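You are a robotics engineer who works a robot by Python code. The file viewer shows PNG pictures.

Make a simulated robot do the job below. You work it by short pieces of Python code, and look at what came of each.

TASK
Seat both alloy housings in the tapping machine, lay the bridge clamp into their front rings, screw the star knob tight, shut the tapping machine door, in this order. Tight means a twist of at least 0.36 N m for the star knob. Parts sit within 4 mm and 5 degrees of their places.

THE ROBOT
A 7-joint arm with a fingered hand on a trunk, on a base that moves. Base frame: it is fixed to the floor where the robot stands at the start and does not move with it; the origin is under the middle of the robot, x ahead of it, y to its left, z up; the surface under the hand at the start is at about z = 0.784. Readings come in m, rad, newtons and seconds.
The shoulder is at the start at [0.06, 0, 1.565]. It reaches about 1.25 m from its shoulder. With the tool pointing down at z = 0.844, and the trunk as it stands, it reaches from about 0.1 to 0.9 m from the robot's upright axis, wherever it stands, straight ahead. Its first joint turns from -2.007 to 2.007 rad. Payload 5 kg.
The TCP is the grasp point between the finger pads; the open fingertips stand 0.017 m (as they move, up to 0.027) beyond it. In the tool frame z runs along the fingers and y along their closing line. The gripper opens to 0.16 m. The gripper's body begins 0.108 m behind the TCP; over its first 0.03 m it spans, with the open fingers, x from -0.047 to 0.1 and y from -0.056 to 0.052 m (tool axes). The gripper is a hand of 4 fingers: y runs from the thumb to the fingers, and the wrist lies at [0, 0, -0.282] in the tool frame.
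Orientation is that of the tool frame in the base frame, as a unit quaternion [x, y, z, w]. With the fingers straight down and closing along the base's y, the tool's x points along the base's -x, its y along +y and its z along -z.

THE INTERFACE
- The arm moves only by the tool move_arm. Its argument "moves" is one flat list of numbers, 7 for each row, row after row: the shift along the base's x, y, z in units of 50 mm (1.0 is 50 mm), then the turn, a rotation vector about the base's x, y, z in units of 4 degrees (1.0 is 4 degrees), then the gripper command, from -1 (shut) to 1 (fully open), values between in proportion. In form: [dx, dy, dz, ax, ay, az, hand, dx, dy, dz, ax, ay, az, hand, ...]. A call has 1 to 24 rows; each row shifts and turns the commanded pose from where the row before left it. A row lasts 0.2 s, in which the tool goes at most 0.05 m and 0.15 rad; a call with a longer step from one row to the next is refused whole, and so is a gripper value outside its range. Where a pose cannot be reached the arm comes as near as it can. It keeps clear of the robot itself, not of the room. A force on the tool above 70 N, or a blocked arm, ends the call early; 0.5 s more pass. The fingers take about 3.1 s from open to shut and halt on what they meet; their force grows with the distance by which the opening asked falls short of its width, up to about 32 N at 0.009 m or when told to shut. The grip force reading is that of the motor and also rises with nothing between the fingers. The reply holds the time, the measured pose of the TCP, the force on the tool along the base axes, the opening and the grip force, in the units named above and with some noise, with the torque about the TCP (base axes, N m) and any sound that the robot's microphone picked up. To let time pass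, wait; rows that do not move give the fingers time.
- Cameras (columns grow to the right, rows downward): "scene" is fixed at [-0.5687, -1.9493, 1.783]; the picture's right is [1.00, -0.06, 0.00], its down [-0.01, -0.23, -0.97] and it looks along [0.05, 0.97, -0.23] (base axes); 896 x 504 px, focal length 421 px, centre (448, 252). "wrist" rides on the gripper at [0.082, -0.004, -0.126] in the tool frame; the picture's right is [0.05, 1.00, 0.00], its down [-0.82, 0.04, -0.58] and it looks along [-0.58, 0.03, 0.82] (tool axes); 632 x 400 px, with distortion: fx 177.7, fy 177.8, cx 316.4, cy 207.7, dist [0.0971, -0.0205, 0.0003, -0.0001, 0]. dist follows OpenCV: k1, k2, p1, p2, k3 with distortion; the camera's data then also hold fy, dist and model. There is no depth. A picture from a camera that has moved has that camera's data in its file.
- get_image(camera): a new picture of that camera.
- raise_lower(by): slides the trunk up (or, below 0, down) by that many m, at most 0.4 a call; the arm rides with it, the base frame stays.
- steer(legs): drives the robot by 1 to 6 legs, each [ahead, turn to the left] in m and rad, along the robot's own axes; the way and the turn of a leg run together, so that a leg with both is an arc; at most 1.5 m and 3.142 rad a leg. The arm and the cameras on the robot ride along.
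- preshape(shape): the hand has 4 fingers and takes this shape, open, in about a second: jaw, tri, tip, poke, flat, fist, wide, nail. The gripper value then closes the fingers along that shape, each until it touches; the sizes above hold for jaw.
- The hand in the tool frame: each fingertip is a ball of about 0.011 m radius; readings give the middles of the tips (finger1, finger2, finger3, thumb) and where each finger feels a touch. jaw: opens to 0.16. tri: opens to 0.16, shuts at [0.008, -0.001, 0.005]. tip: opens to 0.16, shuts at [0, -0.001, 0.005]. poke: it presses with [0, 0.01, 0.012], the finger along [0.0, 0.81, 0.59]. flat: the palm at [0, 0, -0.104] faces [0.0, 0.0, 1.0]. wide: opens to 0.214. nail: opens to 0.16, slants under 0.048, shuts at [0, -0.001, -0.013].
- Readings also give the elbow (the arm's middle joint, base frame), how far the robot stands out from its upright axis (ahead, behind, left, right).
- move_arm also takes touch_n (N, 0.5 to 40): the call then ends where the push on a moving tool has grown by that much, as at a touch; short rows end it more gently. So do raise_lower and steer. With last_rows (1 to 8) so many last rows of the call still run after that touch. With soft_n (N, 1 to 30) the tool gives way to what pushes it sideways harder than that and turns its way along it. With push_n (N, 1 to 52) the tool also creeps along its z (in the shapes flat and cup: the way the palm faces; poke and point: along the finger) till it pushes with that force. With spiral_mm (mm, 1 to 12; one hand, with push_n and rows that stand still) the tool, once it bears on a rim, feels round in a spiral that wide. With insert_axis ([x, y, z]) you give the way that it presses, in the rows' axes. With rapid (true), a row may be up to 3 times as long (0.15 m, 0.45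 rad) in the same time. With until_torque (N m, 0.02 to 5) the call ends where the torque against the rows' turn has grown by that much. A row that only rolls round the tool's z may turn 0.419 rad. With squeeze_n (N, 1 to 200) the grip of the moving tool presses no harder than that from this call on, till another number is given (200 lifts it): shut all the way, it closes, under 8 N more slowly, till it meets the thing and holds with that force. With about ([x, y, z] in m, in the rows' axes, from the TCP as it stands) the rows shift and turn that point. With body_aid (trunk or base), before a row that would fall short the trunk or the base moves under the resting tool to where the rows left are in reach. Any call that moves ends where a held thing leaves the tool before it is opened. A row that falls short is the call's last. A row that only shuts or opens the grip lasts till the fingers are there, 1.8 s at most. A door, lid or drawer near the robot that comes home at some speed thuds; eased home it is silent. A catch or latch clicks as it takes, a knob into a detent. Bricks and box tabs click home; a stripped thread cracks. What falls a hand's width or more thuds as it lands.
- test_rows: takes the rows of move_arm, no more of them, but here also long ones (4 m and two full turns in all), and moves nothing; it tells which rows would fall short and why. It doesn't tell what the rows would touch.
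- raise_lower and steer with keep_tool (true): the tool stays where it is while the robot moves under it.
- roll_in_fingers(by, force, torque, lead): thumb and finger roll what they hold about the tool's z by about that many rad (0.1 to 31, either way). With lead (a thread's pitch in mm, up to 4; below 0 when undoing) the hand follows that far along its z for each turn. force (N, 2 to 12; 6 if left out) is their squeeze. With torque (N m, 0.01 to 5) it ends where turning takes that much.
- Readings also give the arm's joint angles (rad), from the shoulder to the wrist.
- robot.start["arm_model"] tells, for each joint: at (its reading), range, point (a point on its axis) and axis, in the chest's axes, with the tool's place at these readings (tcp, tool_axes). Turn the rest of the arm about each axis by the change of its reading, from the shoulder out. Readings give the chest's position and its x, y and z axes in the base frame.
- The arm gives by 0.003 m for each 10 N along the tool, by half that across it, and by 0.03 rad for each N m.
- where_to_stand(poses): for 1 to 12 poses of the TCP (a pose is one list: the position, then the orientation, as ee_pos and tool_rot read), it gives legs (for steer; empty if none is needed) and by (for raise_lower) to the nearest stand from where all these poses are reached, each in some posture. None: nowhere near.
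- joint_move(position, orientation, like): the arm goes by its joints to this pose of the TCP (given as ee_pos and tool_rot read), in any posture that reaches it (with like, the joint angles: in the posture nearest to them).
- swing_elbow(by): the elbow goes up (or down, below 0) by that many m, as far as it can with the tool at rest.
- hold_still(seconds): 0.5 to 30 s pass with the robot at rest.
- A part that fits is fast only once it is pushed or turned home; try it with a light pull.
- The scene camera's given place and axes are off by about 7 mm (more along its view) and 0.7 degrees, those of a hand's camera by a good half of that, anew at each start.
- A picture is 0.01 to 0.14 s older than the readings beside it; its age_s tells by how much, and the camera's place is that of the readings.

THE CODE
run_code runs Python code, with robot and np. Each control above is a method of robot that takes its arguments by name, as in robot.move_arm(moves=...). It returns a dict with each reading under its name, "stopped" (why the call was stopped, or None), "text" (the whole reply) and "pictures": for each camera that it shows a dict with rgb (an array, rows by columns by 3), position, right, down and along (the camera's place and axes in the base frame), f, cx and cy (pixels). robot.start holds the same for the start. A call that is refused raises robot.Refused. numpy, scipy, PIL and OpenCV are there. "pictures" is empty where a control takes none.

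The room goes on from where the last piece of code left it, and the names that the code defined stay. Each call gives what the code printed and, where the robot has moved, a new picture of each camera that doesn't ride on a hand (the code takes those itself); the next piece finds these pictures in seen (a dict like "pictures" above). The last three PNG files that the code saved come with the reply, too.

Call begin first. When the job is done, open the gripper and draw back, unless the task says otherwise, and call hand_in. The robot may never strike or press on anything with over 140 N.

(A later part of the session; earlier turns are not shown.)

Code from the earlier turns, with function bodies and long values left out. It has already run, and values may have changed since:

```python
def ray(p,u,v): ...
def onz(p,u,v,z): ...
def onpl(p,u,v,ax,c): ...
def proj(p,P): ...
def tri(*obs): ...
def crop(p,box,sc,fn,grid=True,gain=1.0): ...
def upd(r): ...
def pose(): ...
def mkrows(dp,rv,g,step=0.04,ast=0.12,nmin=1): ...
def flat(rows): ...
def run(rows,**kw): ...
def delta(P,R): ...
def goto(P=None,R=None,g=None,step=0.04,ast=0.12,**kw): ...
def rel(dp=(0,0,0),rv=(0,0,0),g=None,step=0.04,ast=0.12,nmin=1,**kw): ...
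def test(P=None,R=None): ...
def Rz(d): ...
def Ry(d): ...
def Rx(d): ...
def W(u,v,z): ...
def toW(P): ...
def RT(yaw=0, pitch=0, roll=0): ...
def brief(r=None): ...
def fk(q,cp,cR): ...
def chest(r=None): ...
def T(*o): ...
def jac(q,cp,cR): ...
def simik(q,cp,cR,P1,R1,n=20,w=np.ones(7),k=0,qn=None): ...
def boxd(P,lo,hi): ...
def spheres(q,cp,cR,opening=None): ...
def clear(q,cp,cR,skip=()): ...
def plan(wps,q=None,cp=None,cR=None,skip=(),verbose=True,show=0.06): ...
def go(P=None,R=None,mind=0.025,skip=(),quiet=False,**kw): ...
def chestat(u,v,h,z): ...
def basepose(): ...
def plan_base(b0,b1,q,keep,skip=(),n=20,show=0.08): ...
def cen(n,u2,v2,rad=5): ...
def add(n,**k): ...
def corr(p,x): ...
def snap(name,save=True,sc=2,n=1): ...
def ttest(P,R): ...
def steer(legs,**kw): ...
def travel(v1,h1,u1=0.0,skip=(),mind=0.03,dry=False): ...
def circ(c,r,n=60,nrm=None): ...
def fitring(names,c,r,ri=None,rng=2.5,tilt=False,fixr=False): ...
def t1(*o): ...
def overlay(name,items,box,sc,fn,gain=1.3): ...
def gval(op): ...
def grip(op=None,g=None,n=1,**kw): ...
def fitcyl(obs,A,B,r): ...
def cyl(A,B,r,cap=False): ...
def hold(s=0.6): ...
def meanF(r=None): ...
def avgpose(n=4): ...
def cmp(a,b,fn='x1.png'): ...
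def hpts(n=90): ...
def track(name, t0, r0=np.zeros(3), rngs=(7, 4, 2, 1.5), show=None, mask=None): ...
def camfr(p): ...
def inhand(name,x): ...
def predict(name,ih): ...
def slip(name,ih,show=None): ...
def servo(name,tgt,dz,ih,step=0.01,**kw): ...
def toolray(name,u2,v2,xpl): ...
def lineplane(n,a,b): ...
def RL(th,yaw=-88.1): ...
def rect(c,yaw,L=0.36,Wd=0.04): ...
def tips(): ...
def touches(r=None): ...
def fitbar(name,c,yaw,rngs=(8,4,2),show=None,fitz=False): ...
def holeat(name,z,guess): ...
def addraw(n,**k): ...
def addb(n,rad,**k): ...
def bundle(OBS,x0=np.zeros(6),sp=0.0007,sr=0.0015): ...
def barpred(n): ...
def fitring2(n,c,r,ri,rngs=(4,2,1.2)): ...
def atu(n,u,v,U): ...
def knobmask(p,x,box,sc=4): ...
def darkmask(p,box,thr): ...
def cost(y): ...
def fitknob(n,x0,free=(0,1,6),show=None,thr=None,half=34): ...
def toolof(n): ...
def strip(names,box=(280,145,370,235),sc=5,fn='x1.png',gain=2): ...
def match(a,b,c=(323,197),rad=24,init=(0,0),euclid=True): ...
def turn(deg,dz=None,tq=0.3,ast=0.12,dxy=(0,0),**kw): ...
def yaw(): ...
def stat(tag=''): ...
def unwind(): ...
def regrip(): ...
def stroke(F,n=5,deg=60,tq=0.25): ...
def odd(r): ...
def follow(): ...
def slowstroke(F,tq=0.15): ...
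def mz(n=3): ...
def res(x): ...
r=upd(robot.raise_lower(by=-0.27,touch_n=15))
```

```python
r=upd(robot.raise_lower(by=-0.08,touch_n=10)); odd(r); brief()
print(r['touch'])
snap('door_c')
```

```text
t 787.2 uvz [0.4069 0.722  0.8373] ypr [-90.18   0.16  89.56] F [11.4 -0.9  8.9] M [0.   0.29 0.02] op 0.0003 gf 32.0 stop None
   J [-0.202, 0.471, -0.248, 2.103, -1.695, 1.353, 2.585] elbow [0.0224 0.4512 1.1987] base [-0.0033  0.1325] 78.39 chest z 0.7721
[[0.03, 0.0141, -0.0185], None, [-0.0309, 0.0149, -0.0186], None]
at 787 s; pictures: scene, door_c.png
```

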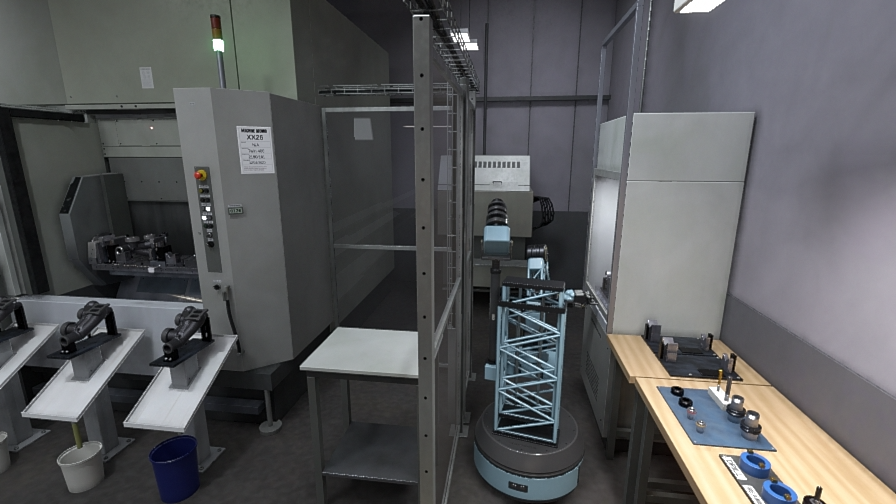

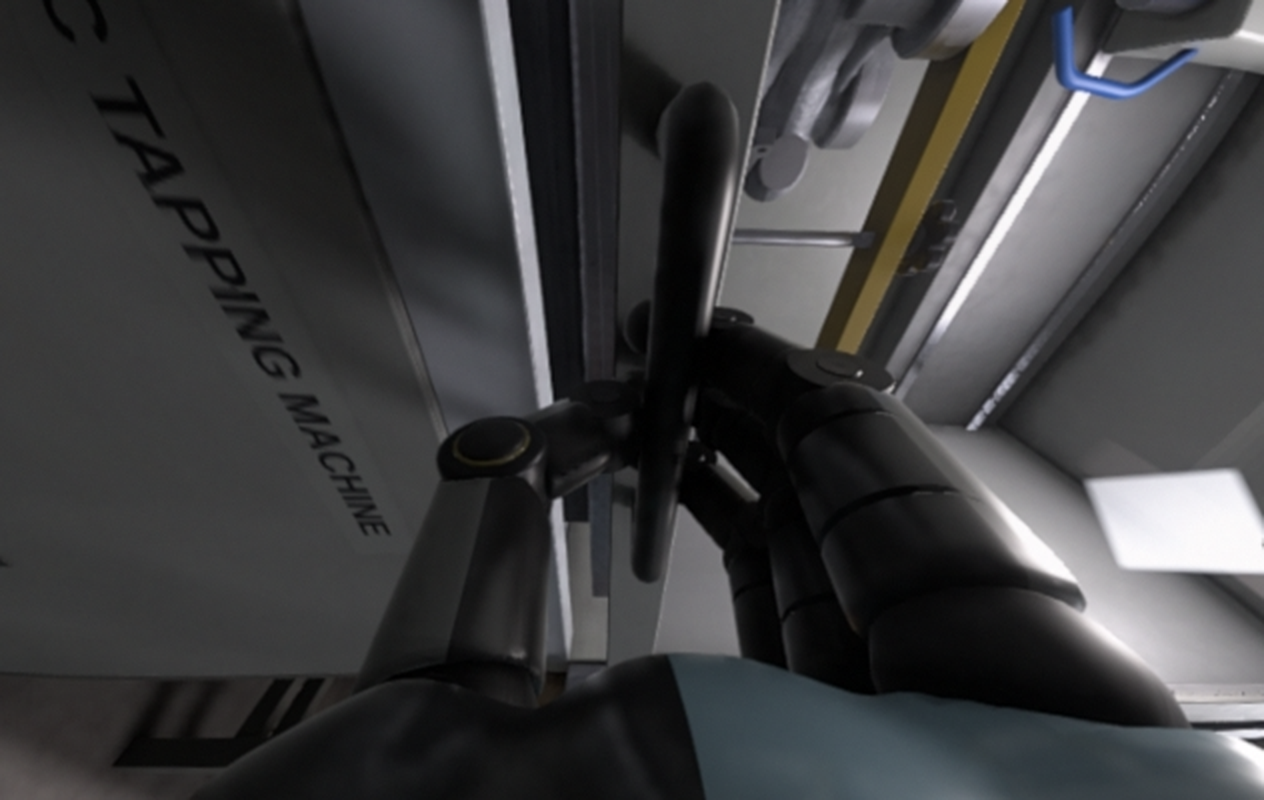

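```python
r=upd(robot.raise_lower(by=-0.025,touch_n=8)); odd(r); brief()
for i in range(4):
    r=rel(np.array([0,0,-0.008]),step=0.001,touch_n=8)
    brief(); print(r['touch'] if r else None, r.get('sound') if r else None)
    if r and r['stopped']: 
        print(r['text']); break
snap('door_d')
```

```text
t 789.3 uvz [0.4065 0.7222 0.8127] ypr [-90.18   0.16  89.56] F [11.2 -0.7  8.6] M [-0.03  0.28 -0.01] op 0.0003 gf 31.7 stop None
   J [-0.204, 0.468, -0.25, 2.103, -1.695, 1.351, 2.581] elbow [0.0215 0.4475 1.1741] base [-0.0032  0.1325] 78.39 chest z 0.7456
t 791.4 uvz [0.4059 0.7228 0.8043] ypr [-90.18   0.16  89.56] F [14.1 -0.6  8.4] M [-0.01  0.26  0.  ] op 0.0003 gf 32.1 stop None
   J [-0.204, 0.483, -0.25, 2.105, -1.695, 1.353, 2.599] elbow [0.0181 0.4557 1.1688] base [-0.0032  0.1325] 78.39 chest z 0.7456
[[0.03, 0.0141, -0.0183], None, [-0.03, 0.0147, -0.017], None] None
t 793.3 uvz [0.4054 0.7214 0.7973] ypr [-90.18   0.16  89.56] F [12.1 -0.1  9.7] M [-0.01  0.27  0.  ] op 0.0003 gf 32.3 stop None
   J [-0.204, 0.496, -0.25, 2.107, -1.696, 1.353, 2.615] elbow [0.019  0.4623 1.1632] base [-0.0032  0.1325] 78.39 chest z 0.7456
[[0.0302, 0.0133, -0.0175], None, [-0.03, 0.0142, -0.0181], None] None
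STOPPED: stopped in row 5: the force on the tool changed by as much as was asked; the commanded pose now lies on the row's line, as far along as the tool got
t 794.7 uvz [0.4067 0.7221 0.7984] ypr [-90.     0.01  89.37] F [ 3.3 -0.4  6.8] M [-0.04  0.16  0.02] op 0.0003 gf 32.1 stop stopped in row 5: the force on the tool changed by as much as was asked; the commanded pose now lies on the row's line, as far along as the tool got
   J [-0.201, 0.492, -0.25, 2.107, -1.696, 1.346, 2.611] elbow [0.0218 0.461  1.1632] base [-0.0032  0.1325] 78.39 chest z 0.7455
[[0.0306, 0.0135, -0.0187], None, [-0.0299, 0.0127, -0.0182], [0.0004, -0.0032, -0.0227]] None
clock: 794.7
ee_pos: [0.5403, 0.6284, 0.7984]
tool_rot: [0.55, 0.451, 0.446, 0.544]
ft_force: [3.2, -1.0, 6.8]
moment: [-0.01, 0.17, 0.02]
opening: 0.0003
gripper_force: 32.1
shape: jaw
fingertips: [[0.0306, -0.0025, 0.0025], [0.0, 0.0129, 0.0079], [-0.0295, -0.0027, 0.0033], [0.0, -0.001, 0.0002]]
touch: [[0.0306, 0.0135, -0.0187], -, [-0.0299, 0.0127, -0.0182], [0.0004, -0.0032, -0.0227]]
joint angles: [-0.201, 0.492, -0.25, 2.107, -1.696, 1.346, 2.611]
elbow: [0.1117, 0.4478, 1.1632]
joints allow a turn about the tool's z of: [0.349, -5.585]
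trunk travel left (down, up): [-0.102, 0.888]
robot x, y, heading: [0.0228, 0.1306, 1.171]
stands out: [0.74, 0.31, 0.35, 0.35]
chest position: [0.022, 0.1262, 0.7455]
chest axes: [[0.3918, 0.9201, 0.0002], [-0.9201, 0.3918, 0.0001], [0.0, -0.0002, 1.0]]
stops so far: 1
stopped in row 5: the force on the tool changed by as much as was asked; the commanded pose now lies on the row's line, as far along as the tool got
at 795 s; pictures: scene, door_d.png
```

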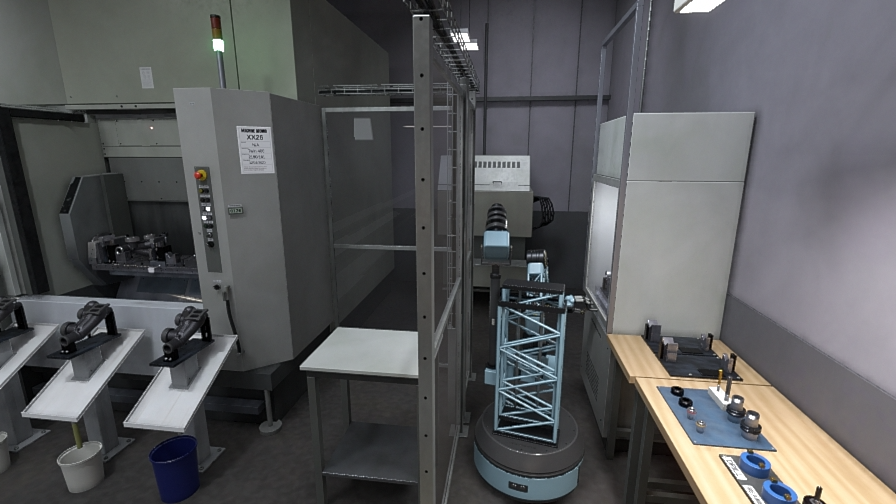

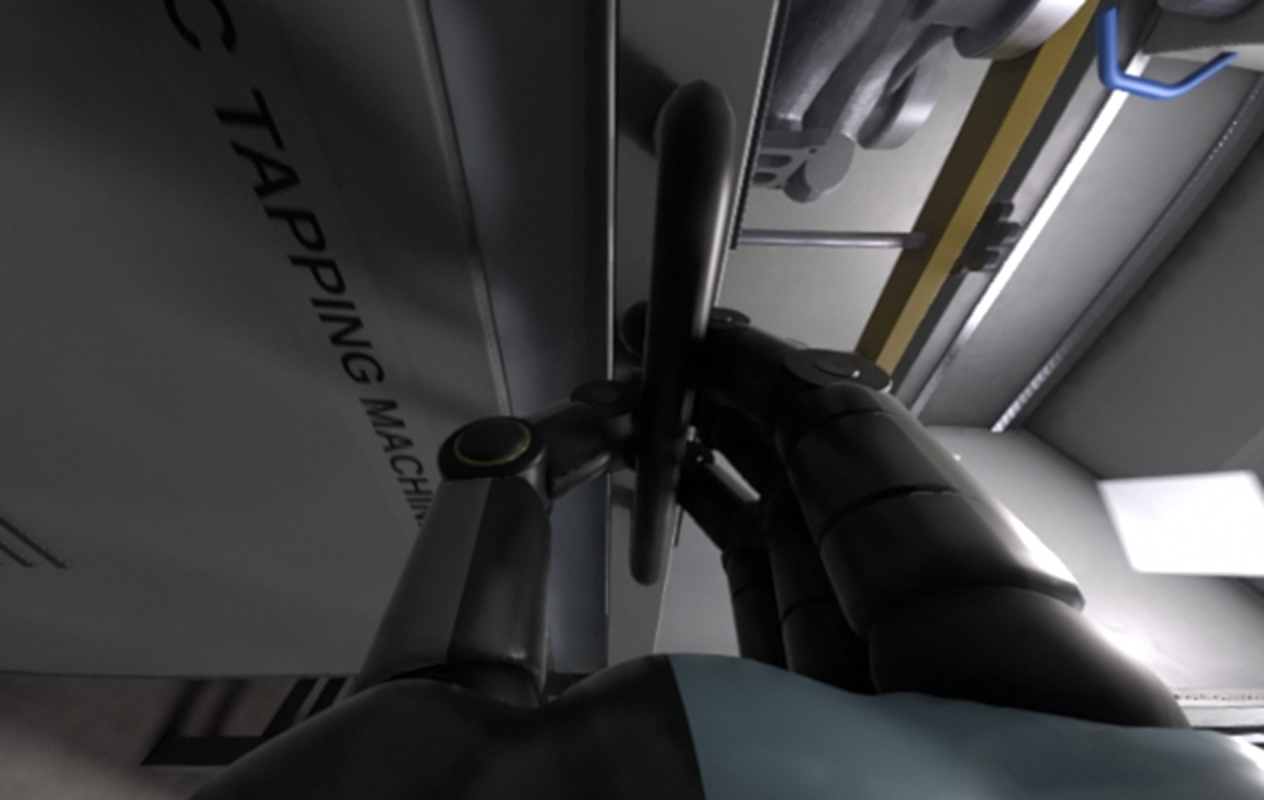

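```python
for i in range(3):
    r=rel(np.array([0,0,-0.0015]),step=0.0005,touch_n=18)
    brief(); print(r['fingertips'], r['touch'])
    if r['stopped'] or r['ft_force'][2]>20: break
snap('door_e')
```

```text
t 795.5 uvz [0.4068 0.7221 0.7981] ypr [-90.06  -0.06  89.42] F [3.2 0.6 8.7] M [-0.02  0.2   0.  ] op 0.0003 gf 32.3 stop None
   J [-0.201, 0.494, -0.25, 2.107, -1.698, 1.347, 2.615] elbow [0.0235 0.4597 1.1659] base [-0.0032  0.1325] 78.39 chest z 0.7457
[[0.0302, -0.0015, 0.0028], [0.0, 0.0129, 0.0079], [-0.029, -0.0008, 0.0028], [0.0, -0.001, 0.0002]] [[0.03, 0.0145, -0.019], None, [-0.03, 0.0136, -0.0192], [0.0003, -0.0019, -0.0217]]
t 796.3 uvz [0.4083 0.7209 0.797 ] ypr [-90.07  -0.16  89.29] F [ 3.1  0.9 12.7] M [-0.02  0.27  0.  ] op 0.0003 gf 32.1 stop None
   J [-0.201, 0.496, -0.25, 2.107, -1.696, 1.346, 2.615] elbow [0.021  0.4628 1.1667] base [-0.0032  0.1325] 78.39 chest z 0.7457
[[0.0302, -0.0015, 0.0028], [0.0, 0.0129, 0.0079], [-0.029, -0.0008, 0.0028], [0.0, -0.001, 0.0002]] [[0.0295, 0.0135, -0.019], None, [-0.0303, 0.0137, -0.0193], None]
t 797.1 uvz [0.4069 0.7219 0.796 ] ypr [-90.29  -0.03  89.19] F [ 2.2 -1.  15. ] M [0.01 0.32 0.03] op 0.0003 gf 31.5 stop None
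   J [-0.201, 0.497, -0.25, 2.105, -1.695, 1.346, 2.616] elbow [0.021  0.4603 1.1668] base [-0.0032  0.1325] 78.39 chest z 0.7457
[[0.0302, -0.0015, 0.0028], [0.0, 0.0129, 0.0079], [-0.0301, 0.0005, 0.0027], [0.0, -0.001, 0.0002]] [[0.0299, 0.0147, -0.0191], None, [-0.0299, 0.0152, -0.0197], None]
at 797 s; pictures: scene, door_e.png
```

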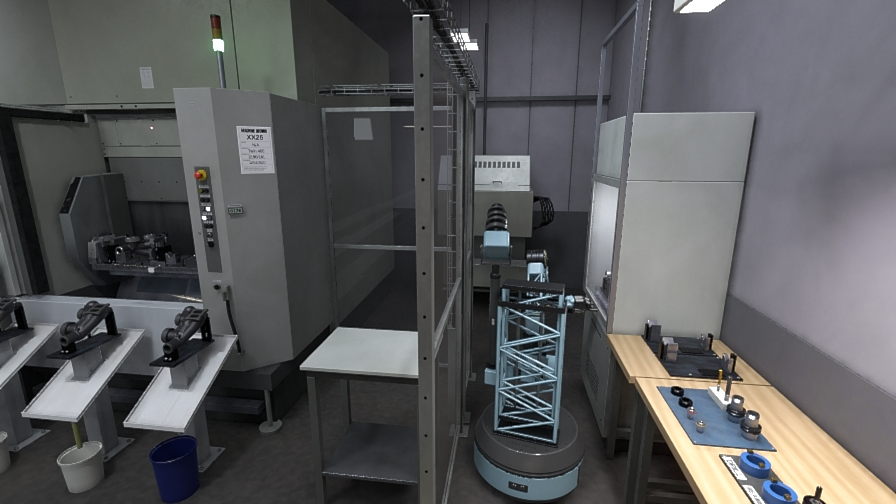

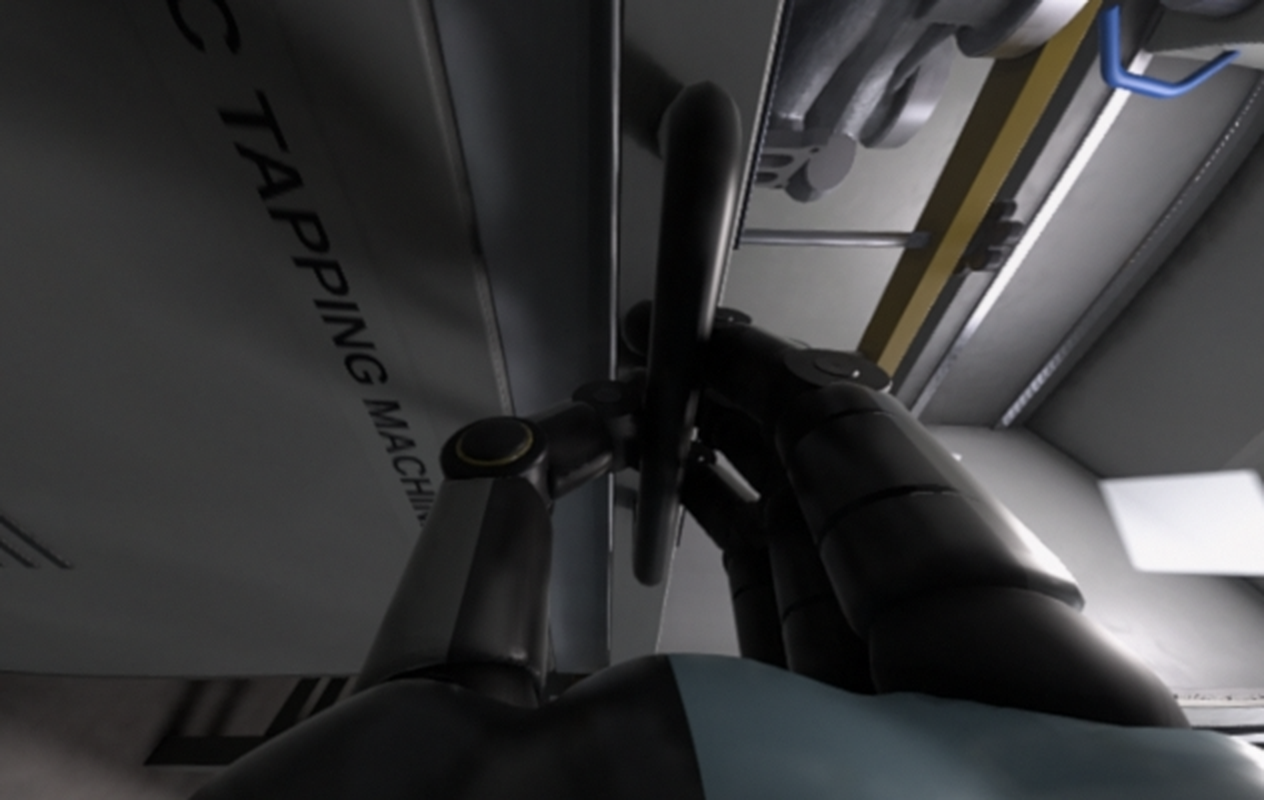

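```python
for i in range(3):
    r=rel(np.array([0,0,-0.0012]),step=0.0004,touch_n=18)
    brief(); odd(r)
    if r['stopped'] or r['ft_force'][2]>21: break
print(r['text'])
import inspect
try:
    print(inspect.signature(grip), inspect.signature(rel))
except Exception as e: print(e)
snap('door_f')
```

```text
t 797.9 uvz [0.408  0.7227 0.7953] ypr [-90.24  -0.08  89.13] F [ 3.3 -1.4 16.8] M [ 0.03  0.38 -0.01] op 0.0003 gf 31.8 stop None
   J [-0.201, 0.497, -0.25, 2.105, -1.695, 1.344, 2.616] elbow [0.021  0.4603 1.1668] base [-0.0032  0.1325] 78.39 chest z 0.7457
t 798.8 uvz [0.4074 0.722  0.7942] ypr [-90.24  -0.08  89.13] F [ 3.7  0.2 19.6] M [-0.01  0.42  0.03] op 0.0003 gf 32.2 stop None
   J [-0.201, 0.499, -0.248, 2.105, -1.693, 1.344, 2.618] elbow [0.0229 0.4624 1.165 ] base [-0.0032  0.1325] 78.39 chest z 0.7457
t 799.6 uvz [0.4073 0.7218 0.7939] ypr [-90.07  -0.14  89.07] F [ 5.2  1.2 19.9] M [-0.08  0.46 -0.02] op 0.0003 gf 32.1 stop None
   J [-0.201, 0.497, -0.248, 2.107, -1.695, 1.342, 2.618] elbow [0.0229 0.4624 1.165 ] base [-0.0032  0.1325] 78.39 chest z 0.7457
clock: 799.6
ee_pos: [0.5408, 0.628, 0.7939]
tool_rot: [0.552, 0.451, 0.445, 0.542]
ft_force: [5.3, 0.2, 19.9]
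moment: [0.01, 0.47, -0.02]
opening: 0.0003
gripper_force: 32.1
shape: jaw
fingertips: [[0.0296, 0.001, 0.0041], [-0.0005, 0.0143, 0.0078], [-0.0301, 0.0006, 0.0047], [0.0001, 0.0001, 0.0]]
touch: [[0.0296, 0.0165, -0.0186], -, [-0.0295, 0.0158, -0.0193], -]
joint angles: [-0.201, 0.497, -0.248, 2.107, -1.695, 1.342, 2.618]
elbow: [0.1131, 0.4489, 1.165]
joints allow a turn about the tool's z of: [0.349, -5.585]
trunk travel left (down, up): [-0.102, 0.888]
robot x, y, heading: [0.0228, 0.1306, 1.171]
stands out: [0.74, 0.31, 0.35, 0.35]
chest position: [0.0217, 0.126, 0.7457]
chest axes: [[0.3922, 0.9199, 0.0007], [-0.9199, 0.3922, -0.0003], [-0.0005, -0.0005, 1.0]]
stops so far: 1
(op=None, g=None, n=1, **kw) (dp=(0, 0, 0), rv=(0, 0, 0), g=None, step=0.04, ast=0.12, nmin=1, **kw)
at 800 s; pictures: scene, door_f.png
```

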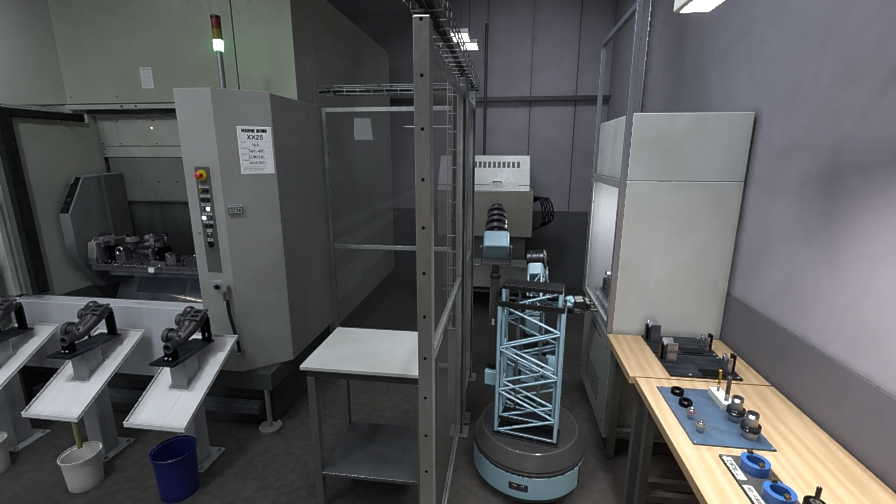

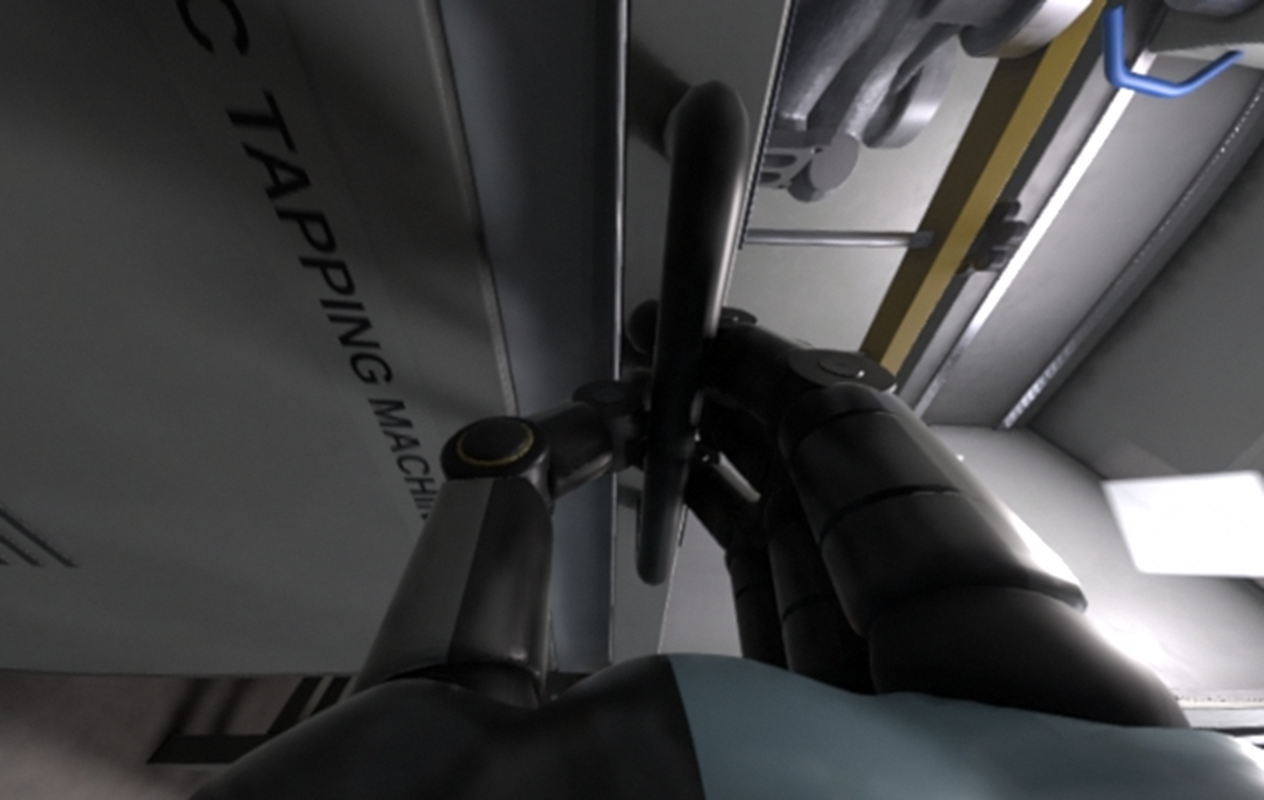

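```python
r=rel(np.array([0,0,0.006]),step=0.002); brief(); print(r['fingertips'], r['touch'])
def gval(op): return op/0.08-1
for op,back,up in [(0.012,0.002,0.001),(0.024,0.004,0.001),(0.036,0.006,0.001),(0.05,0.006,0.0)]:
    r=rel(W(-back,0,up),g=gval(op),step=0.002,nmin=3); brief(); odd(r); print(r['fingertips'], r['touch'])
    if np.linalg.norm(r['ft_force'])>20: break
snap('door_g')
```

```text
t 800.7 uvz [0.4081 0.7217 0.7962] ypr [-90.18  -0.05  89.3 ] F [5.3 0.9 9.8] M [-0.02  0.25  0.02] op 0.0003 gf 32.0 stop None
   J [-0.201, 0.494, -0.25, 2.107, -1.696, 1.344, 2.613] elbow [0.0226 0.4621 1.1656] base [-0.0032  0.1325] 78.39 chest z 0.7455
[[0.0299, -0.0004, 0.0026], [-0.0005, 0.0143, 0.0078], [-0.0298, -0.0005, 0.0034], [-0.0001, 0.0, -0.0001]] [[0.0293, 0.0139, -0.0195], None, [-0.0306, 0.0144, -0.0208], [-0.0001, -0.0017, -0.0216]]
t 803.4 uvz [0.4045 0.7214 0.7949] ypr [-90.24  -0.03  89.71] F [ 0.2  0.1 -0.6] M [ 0.02 -0.01  0.01] op 0.0122 gf 0.0 stop None
   J [-0.208, 0.499, -0.25, 2.108, -1.695, 1.354, 2.623] elbow [0.0173 0.4608 1.1617] base [-0.0032  0.1325] 78.39 chest z 0.7456
Traceback (most recent call last):
  File "code118", line 4, in <module>
    r=rel(W(-back,0,up),g=gval(op),step=0.002,nmin=3); brief(); odd(r); print(r['fingertips'], r['touch'])
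                                                                                               ~^^^^^^^^^
KeyError: 'touch'
at 803 s; pictures: scene
```

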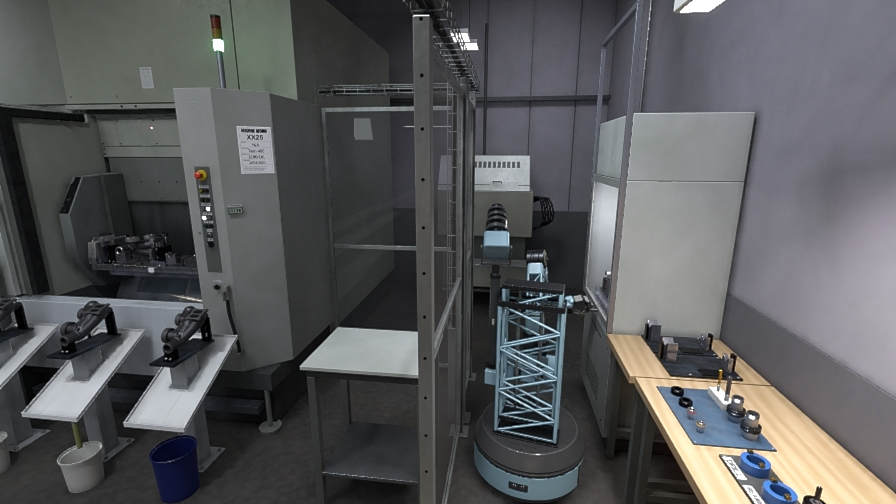

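```python
for op,back,up in [(0.024,0.004,0.002),(0.036,0.006,0.002),(0.05,0.006,0.001)]:
    r=rel(W(-back,0,up),g=gval(op),step=0.002,nmin=3); brief(); odd(r); print(r['fingertips'], r.get('touch'))
    if np.linalg.norm(r['ft_force'])>8: break
snap('door_g')
```

```text
t 804.2 uvz [0.4005 0.7214 0.797 ] ypr [-90.24  -0.03  89.71] F [0.8 0.1 1.1] M [-0.05  0.03 -0.01] op 0.0228 gf 0.1 stop None
   J [-0.213, 0.496, -0.248, 2.11, -1.688, 1.36, 2.618] elbow [0.0189 0.457  1.1657] base [-0.0032  0.1325] 78.39 chest z 0.7456
[[0.0297, 0.0225, 0.0063], [-0.0003, 0.0217, 0.0073], [-0.0304, 0.0221, 0.0063], [-0.0002, -0.0241, 0.004]] None
t 805.3 uvz [0.3931 0.7224 0.7981] ypr [-90.24  -0.03  89.71] F [ 0.5 -0.4 -0.3] M [ 0.   -0.01 -0.01] op 0.0342 gf 0.1 stop None
   J [-0.222, 0.49, -0.243, 2.112, -1.679, 1.367, 2.615] elbow [0.0152 0.4585 1.1666] base [-0.0032  0.1325] 78.39 chest z 0.7456
[[0.0293, 0.029, 0.0064], [-0.0003, 0.0279, 0.0071], [-0.0306, 0.0291, 0.0074], [0.0006, -0.0301, 0.0037]] None
t 806.3 uvz [0.3881 0.7222 0.7987] ypr [-90.12  -0.03  89.71] F [-0.2 -0.   0.2] M [-0.03  0.03 -0.03] op 0.0487 gf 0.1 stop None
   J [-0.229, 0.487, -0.239, 2.115, -1.672, 1.374, 2.613] elbow [0.0141 0.4586 1.1672] base [-0.0032  0.1325] 78.39 chest z 0.7456
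[[0.0297, 0.0351, 0.0061], [-0.0002, 0.0352, 0.0077], [-0.0306, 0.0355, 0.0065], [0.0, -0.0374, 0.0045]] None
at 806 s; pictures: scene, door_g.png
```

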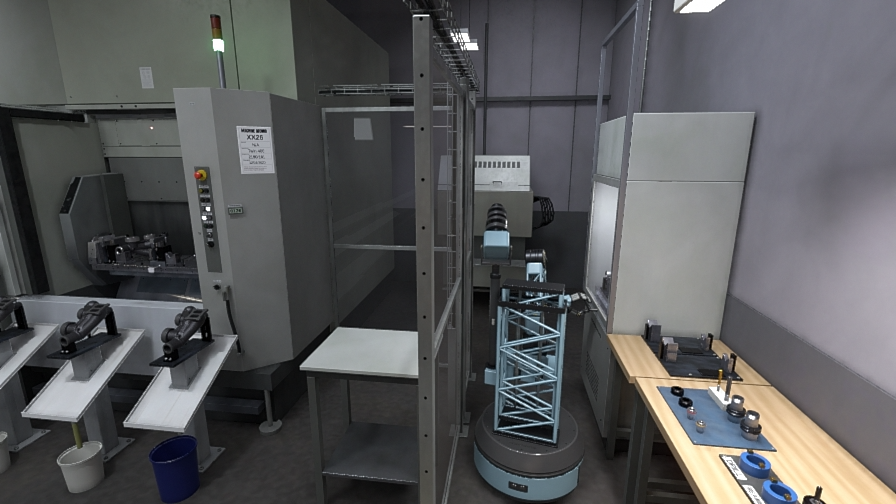

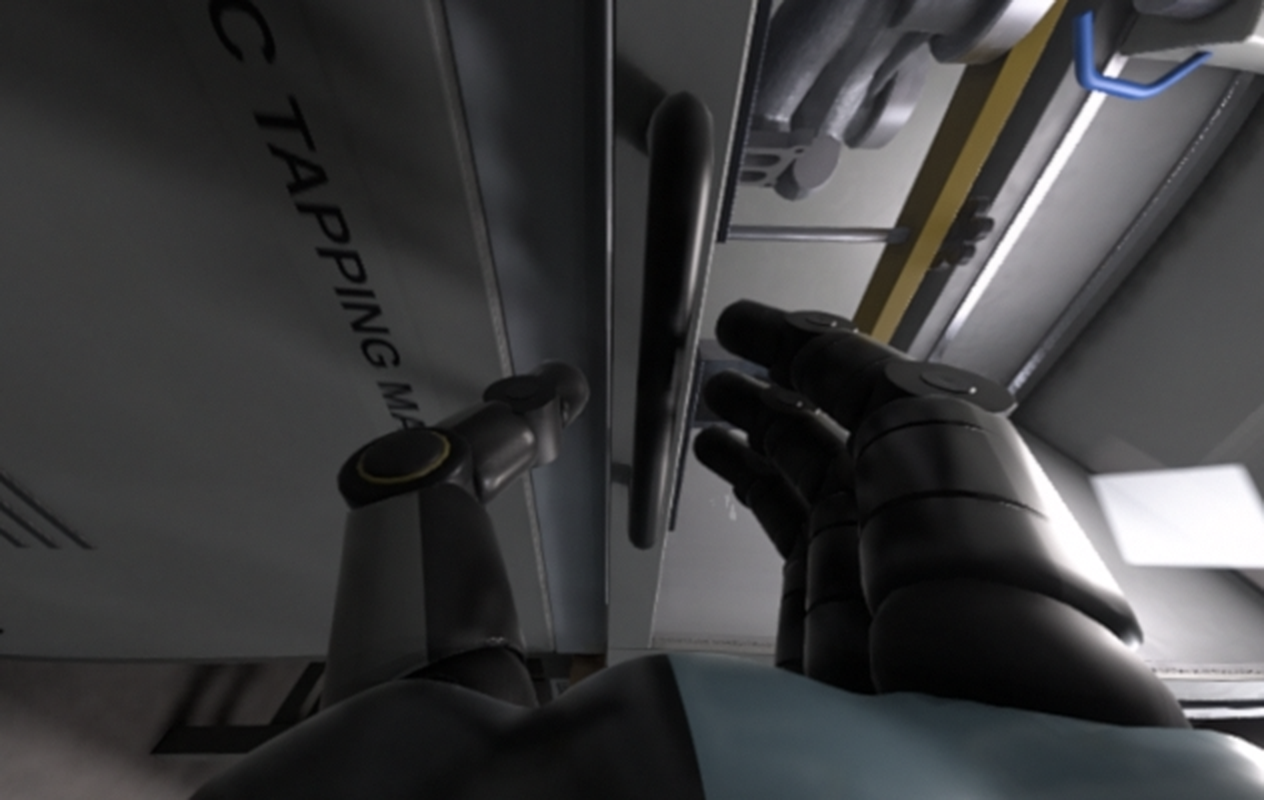

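```python
print(robot.test_rows(moves=list(W(-0.14,0,0)/0.05)+[0,0,0,gval(0.05)])['text'])
r=rel(W(-0.06,0,0),step=0.01,touch_n=8); brief(); odd(r)
snap('door_h')
r=rel(W(-0.08,0,0),step=0.015,touch_n=8); brief(); odd(r)
snap('door_i')
```

```text
every row is in reach
fingertips at the last pose, as now bent (base frame): [[0.396, 0.688, 0.834], [0.392, 0.659, 0.834], [0.386, 0.629, 0.835], [0.388, 0.659, 0.762]]
t 809.1 uvz [0.3274 0.7228 0.7976] ypr [-90.24  -0.03  89.71] F [ 1.2  0.5 -0.7] M [0.01 0.   0.  ] op 0.0485 gf 0.0 stop None
   J [-0.305, 0.476, -0.199, 2.133, -1.585, 1.45, 2.608] elbow [-0.0094  0.4542  1.1713] base [-0.0032  0.1325] 78.39 chest z 0.7456
t 812.8 uvz [0.2469 0.7237 0.7991] ypr [-90.24  -0.03  89.71] F [-0.8  0.1  0. ] M [ 0.01 -0.01  0.  ] op 0.0485 gf 0.0 stop None
   J [-0.408, 0.471, -0.143, 2.133, -1.468, 1.55, 2.597] elbow [-0.0395  0.4465  1.172 ] base [-0.0032  0.1325] 78.39 chest z 0.7456
at 813 s; pictures: scene, door_h.png, door_i.png
```

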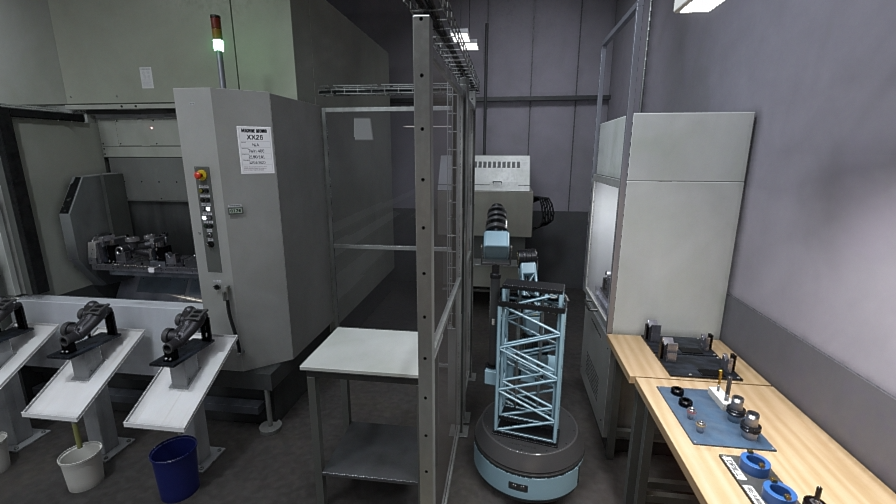

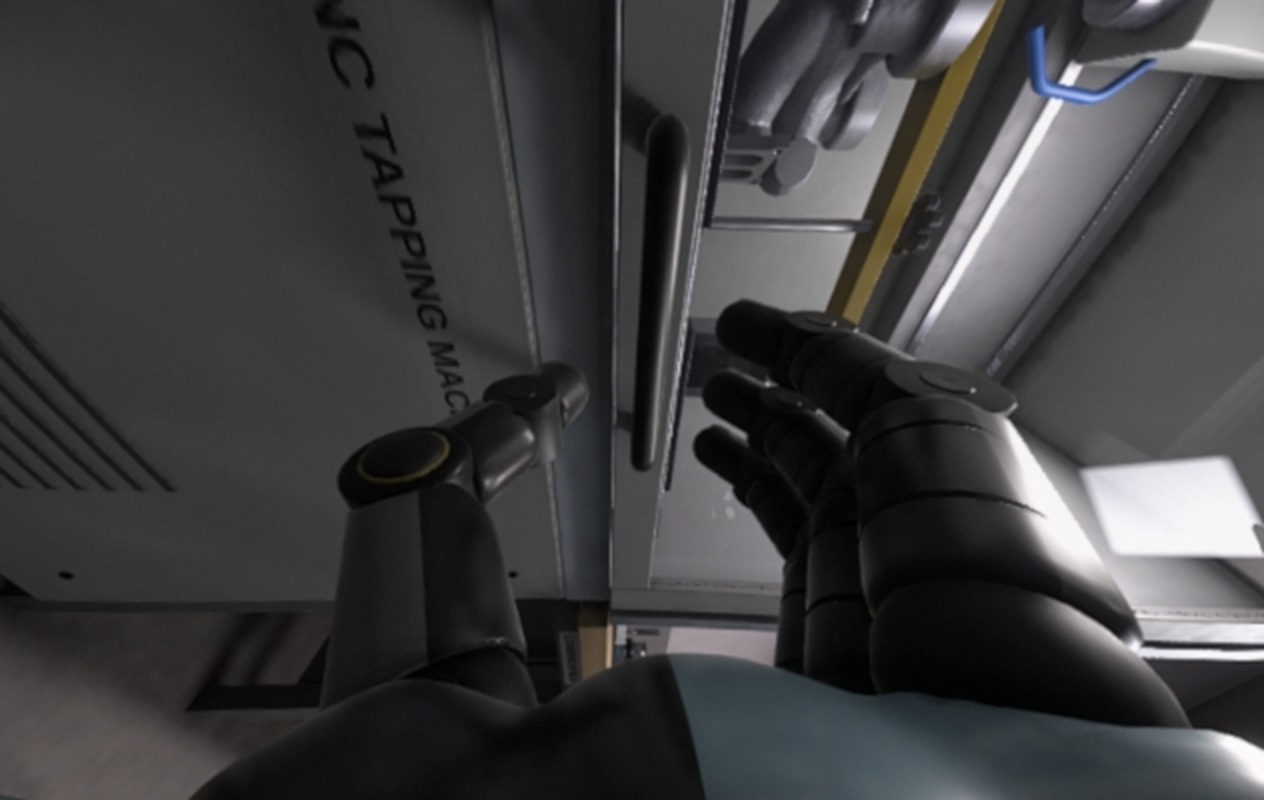

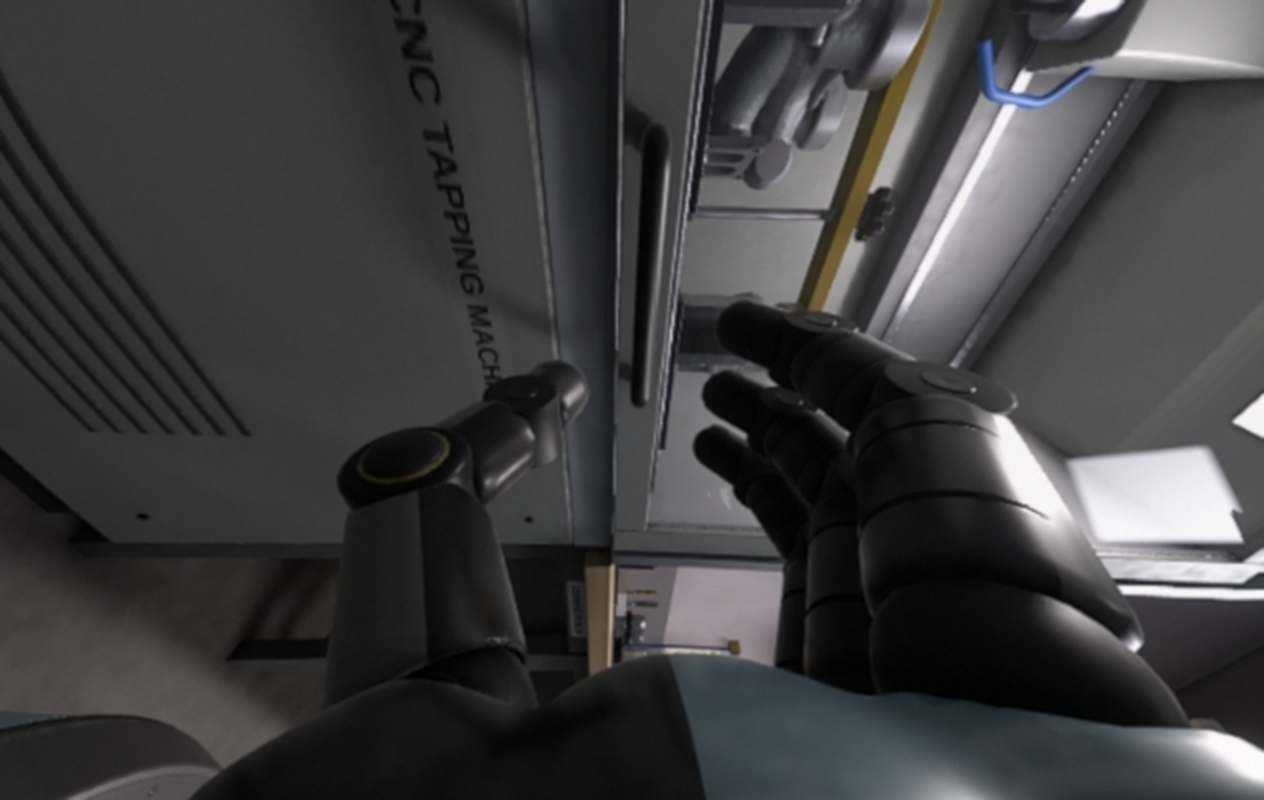

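```python
r=grip(g=1,n=2); brief(); odd(r)
r=upd(robot.hold_still(seconds=5)); 
snap('door_j')
r=upd(robot.raise_lower(by=0.30)); odd(r); brief()
snap('final_a')
```

```text
t 815.1 uvz [0.247  0.7238 0.7991] ypr [-90.24  -0.03  89.71] F [-0.6 -0.2 -0.1] M [-0.01  0.02 -0.03] op 0.1601 gf 0.1 stop None
   J [-0.408, 0.471, -0.143, 2.133, -1.468, 1.55, 2.597] elbow [-0.0395  0.4465  1.172 ] base [-0.0032  0.1325] 78.39 chest z 0.7456
t 824.3 uvz [0.2478 0.7223 1.0973] ypr [-90.24  -0.03  89.71] F [0.5 0.5 0.4] M [-0.03 -0.02  0.01] op 0.1601 gf 0.0 stop None
   J [-0.394, 0.469, -0.127, 2.131, -1.471, 1.557, 2.595] elbow [-0.0336  0.4472  1.4715] base [-0.0032  0.1325] 78.39 chest z 1.0454
at 824 s; pictures: scene, door_j.png, final_a.png
```

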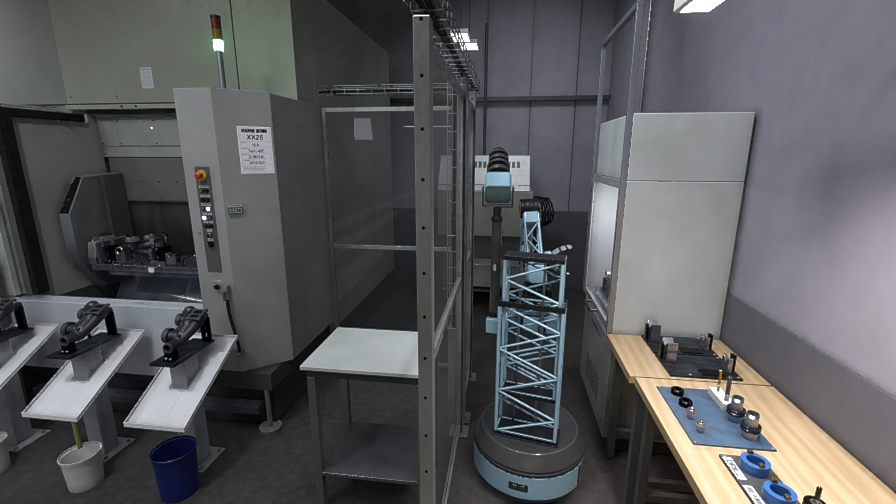

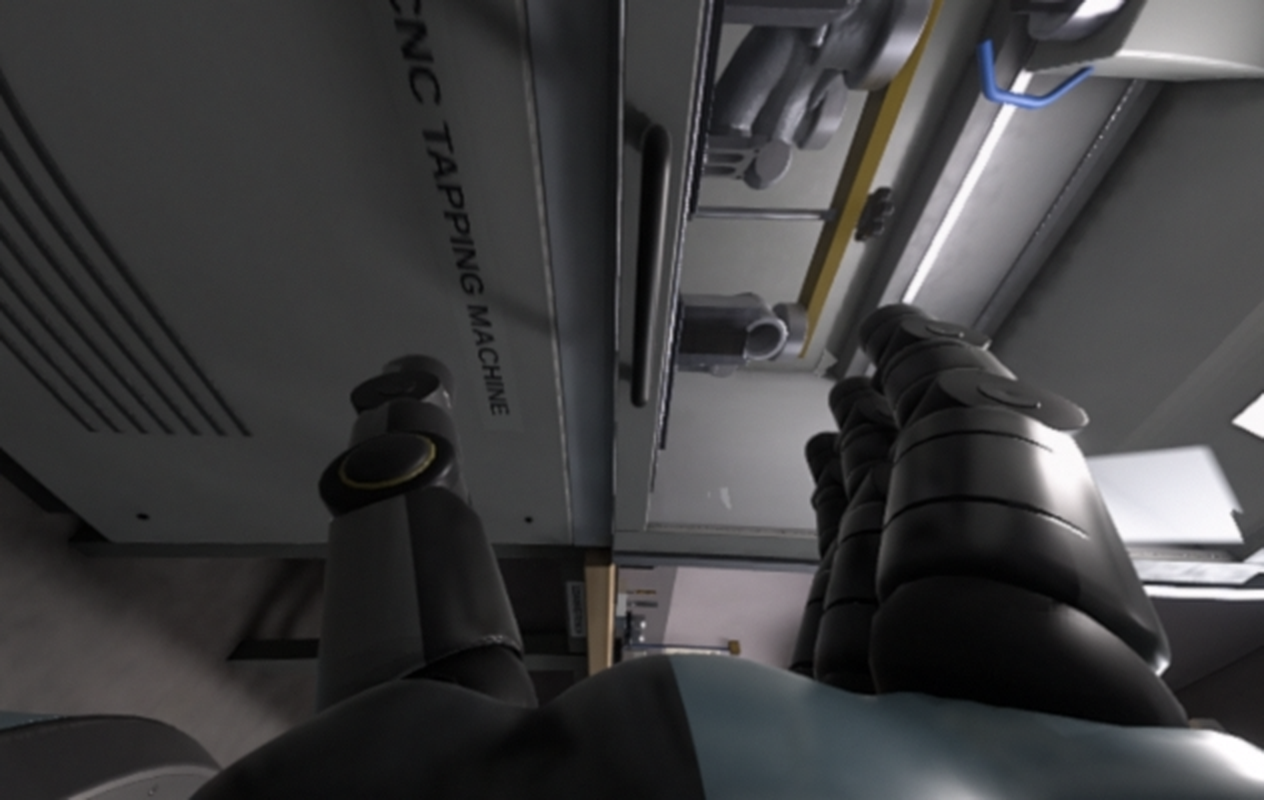

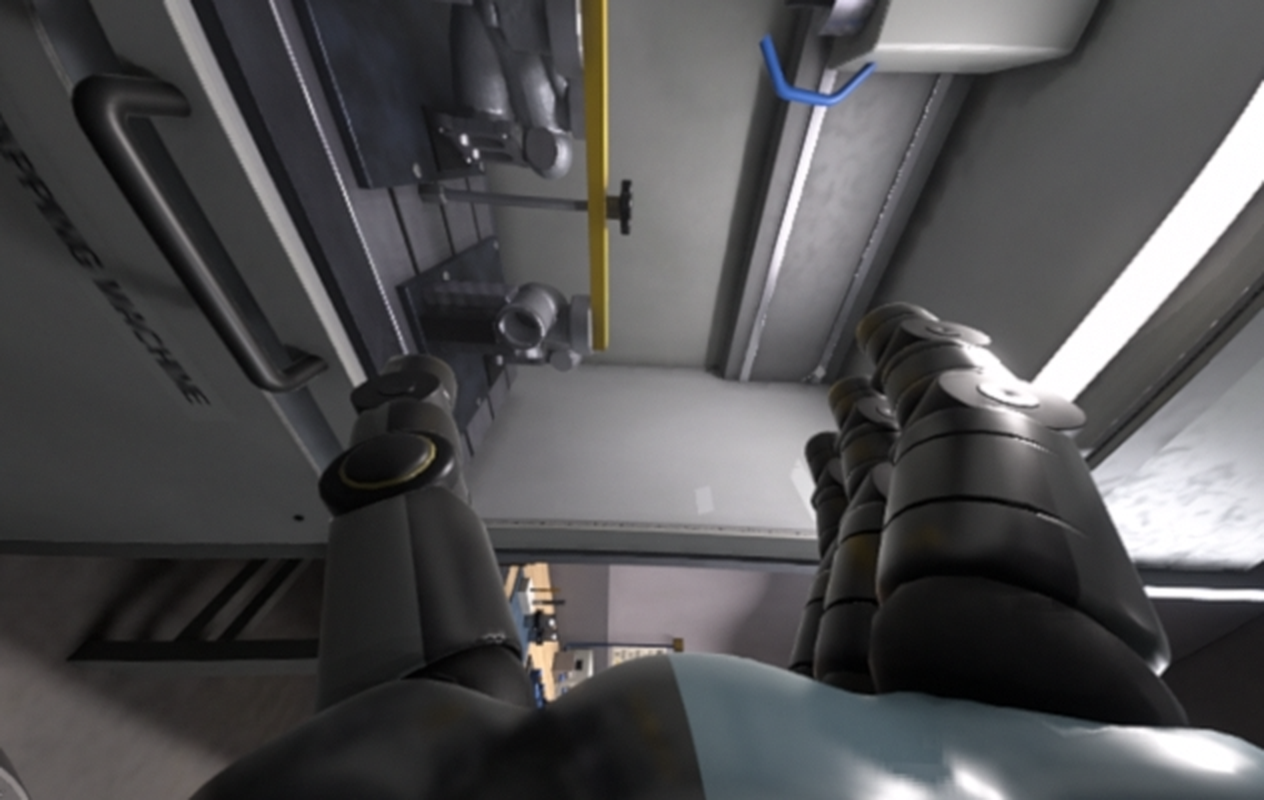

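Request:
hand_in()

```text
Handed in.
```

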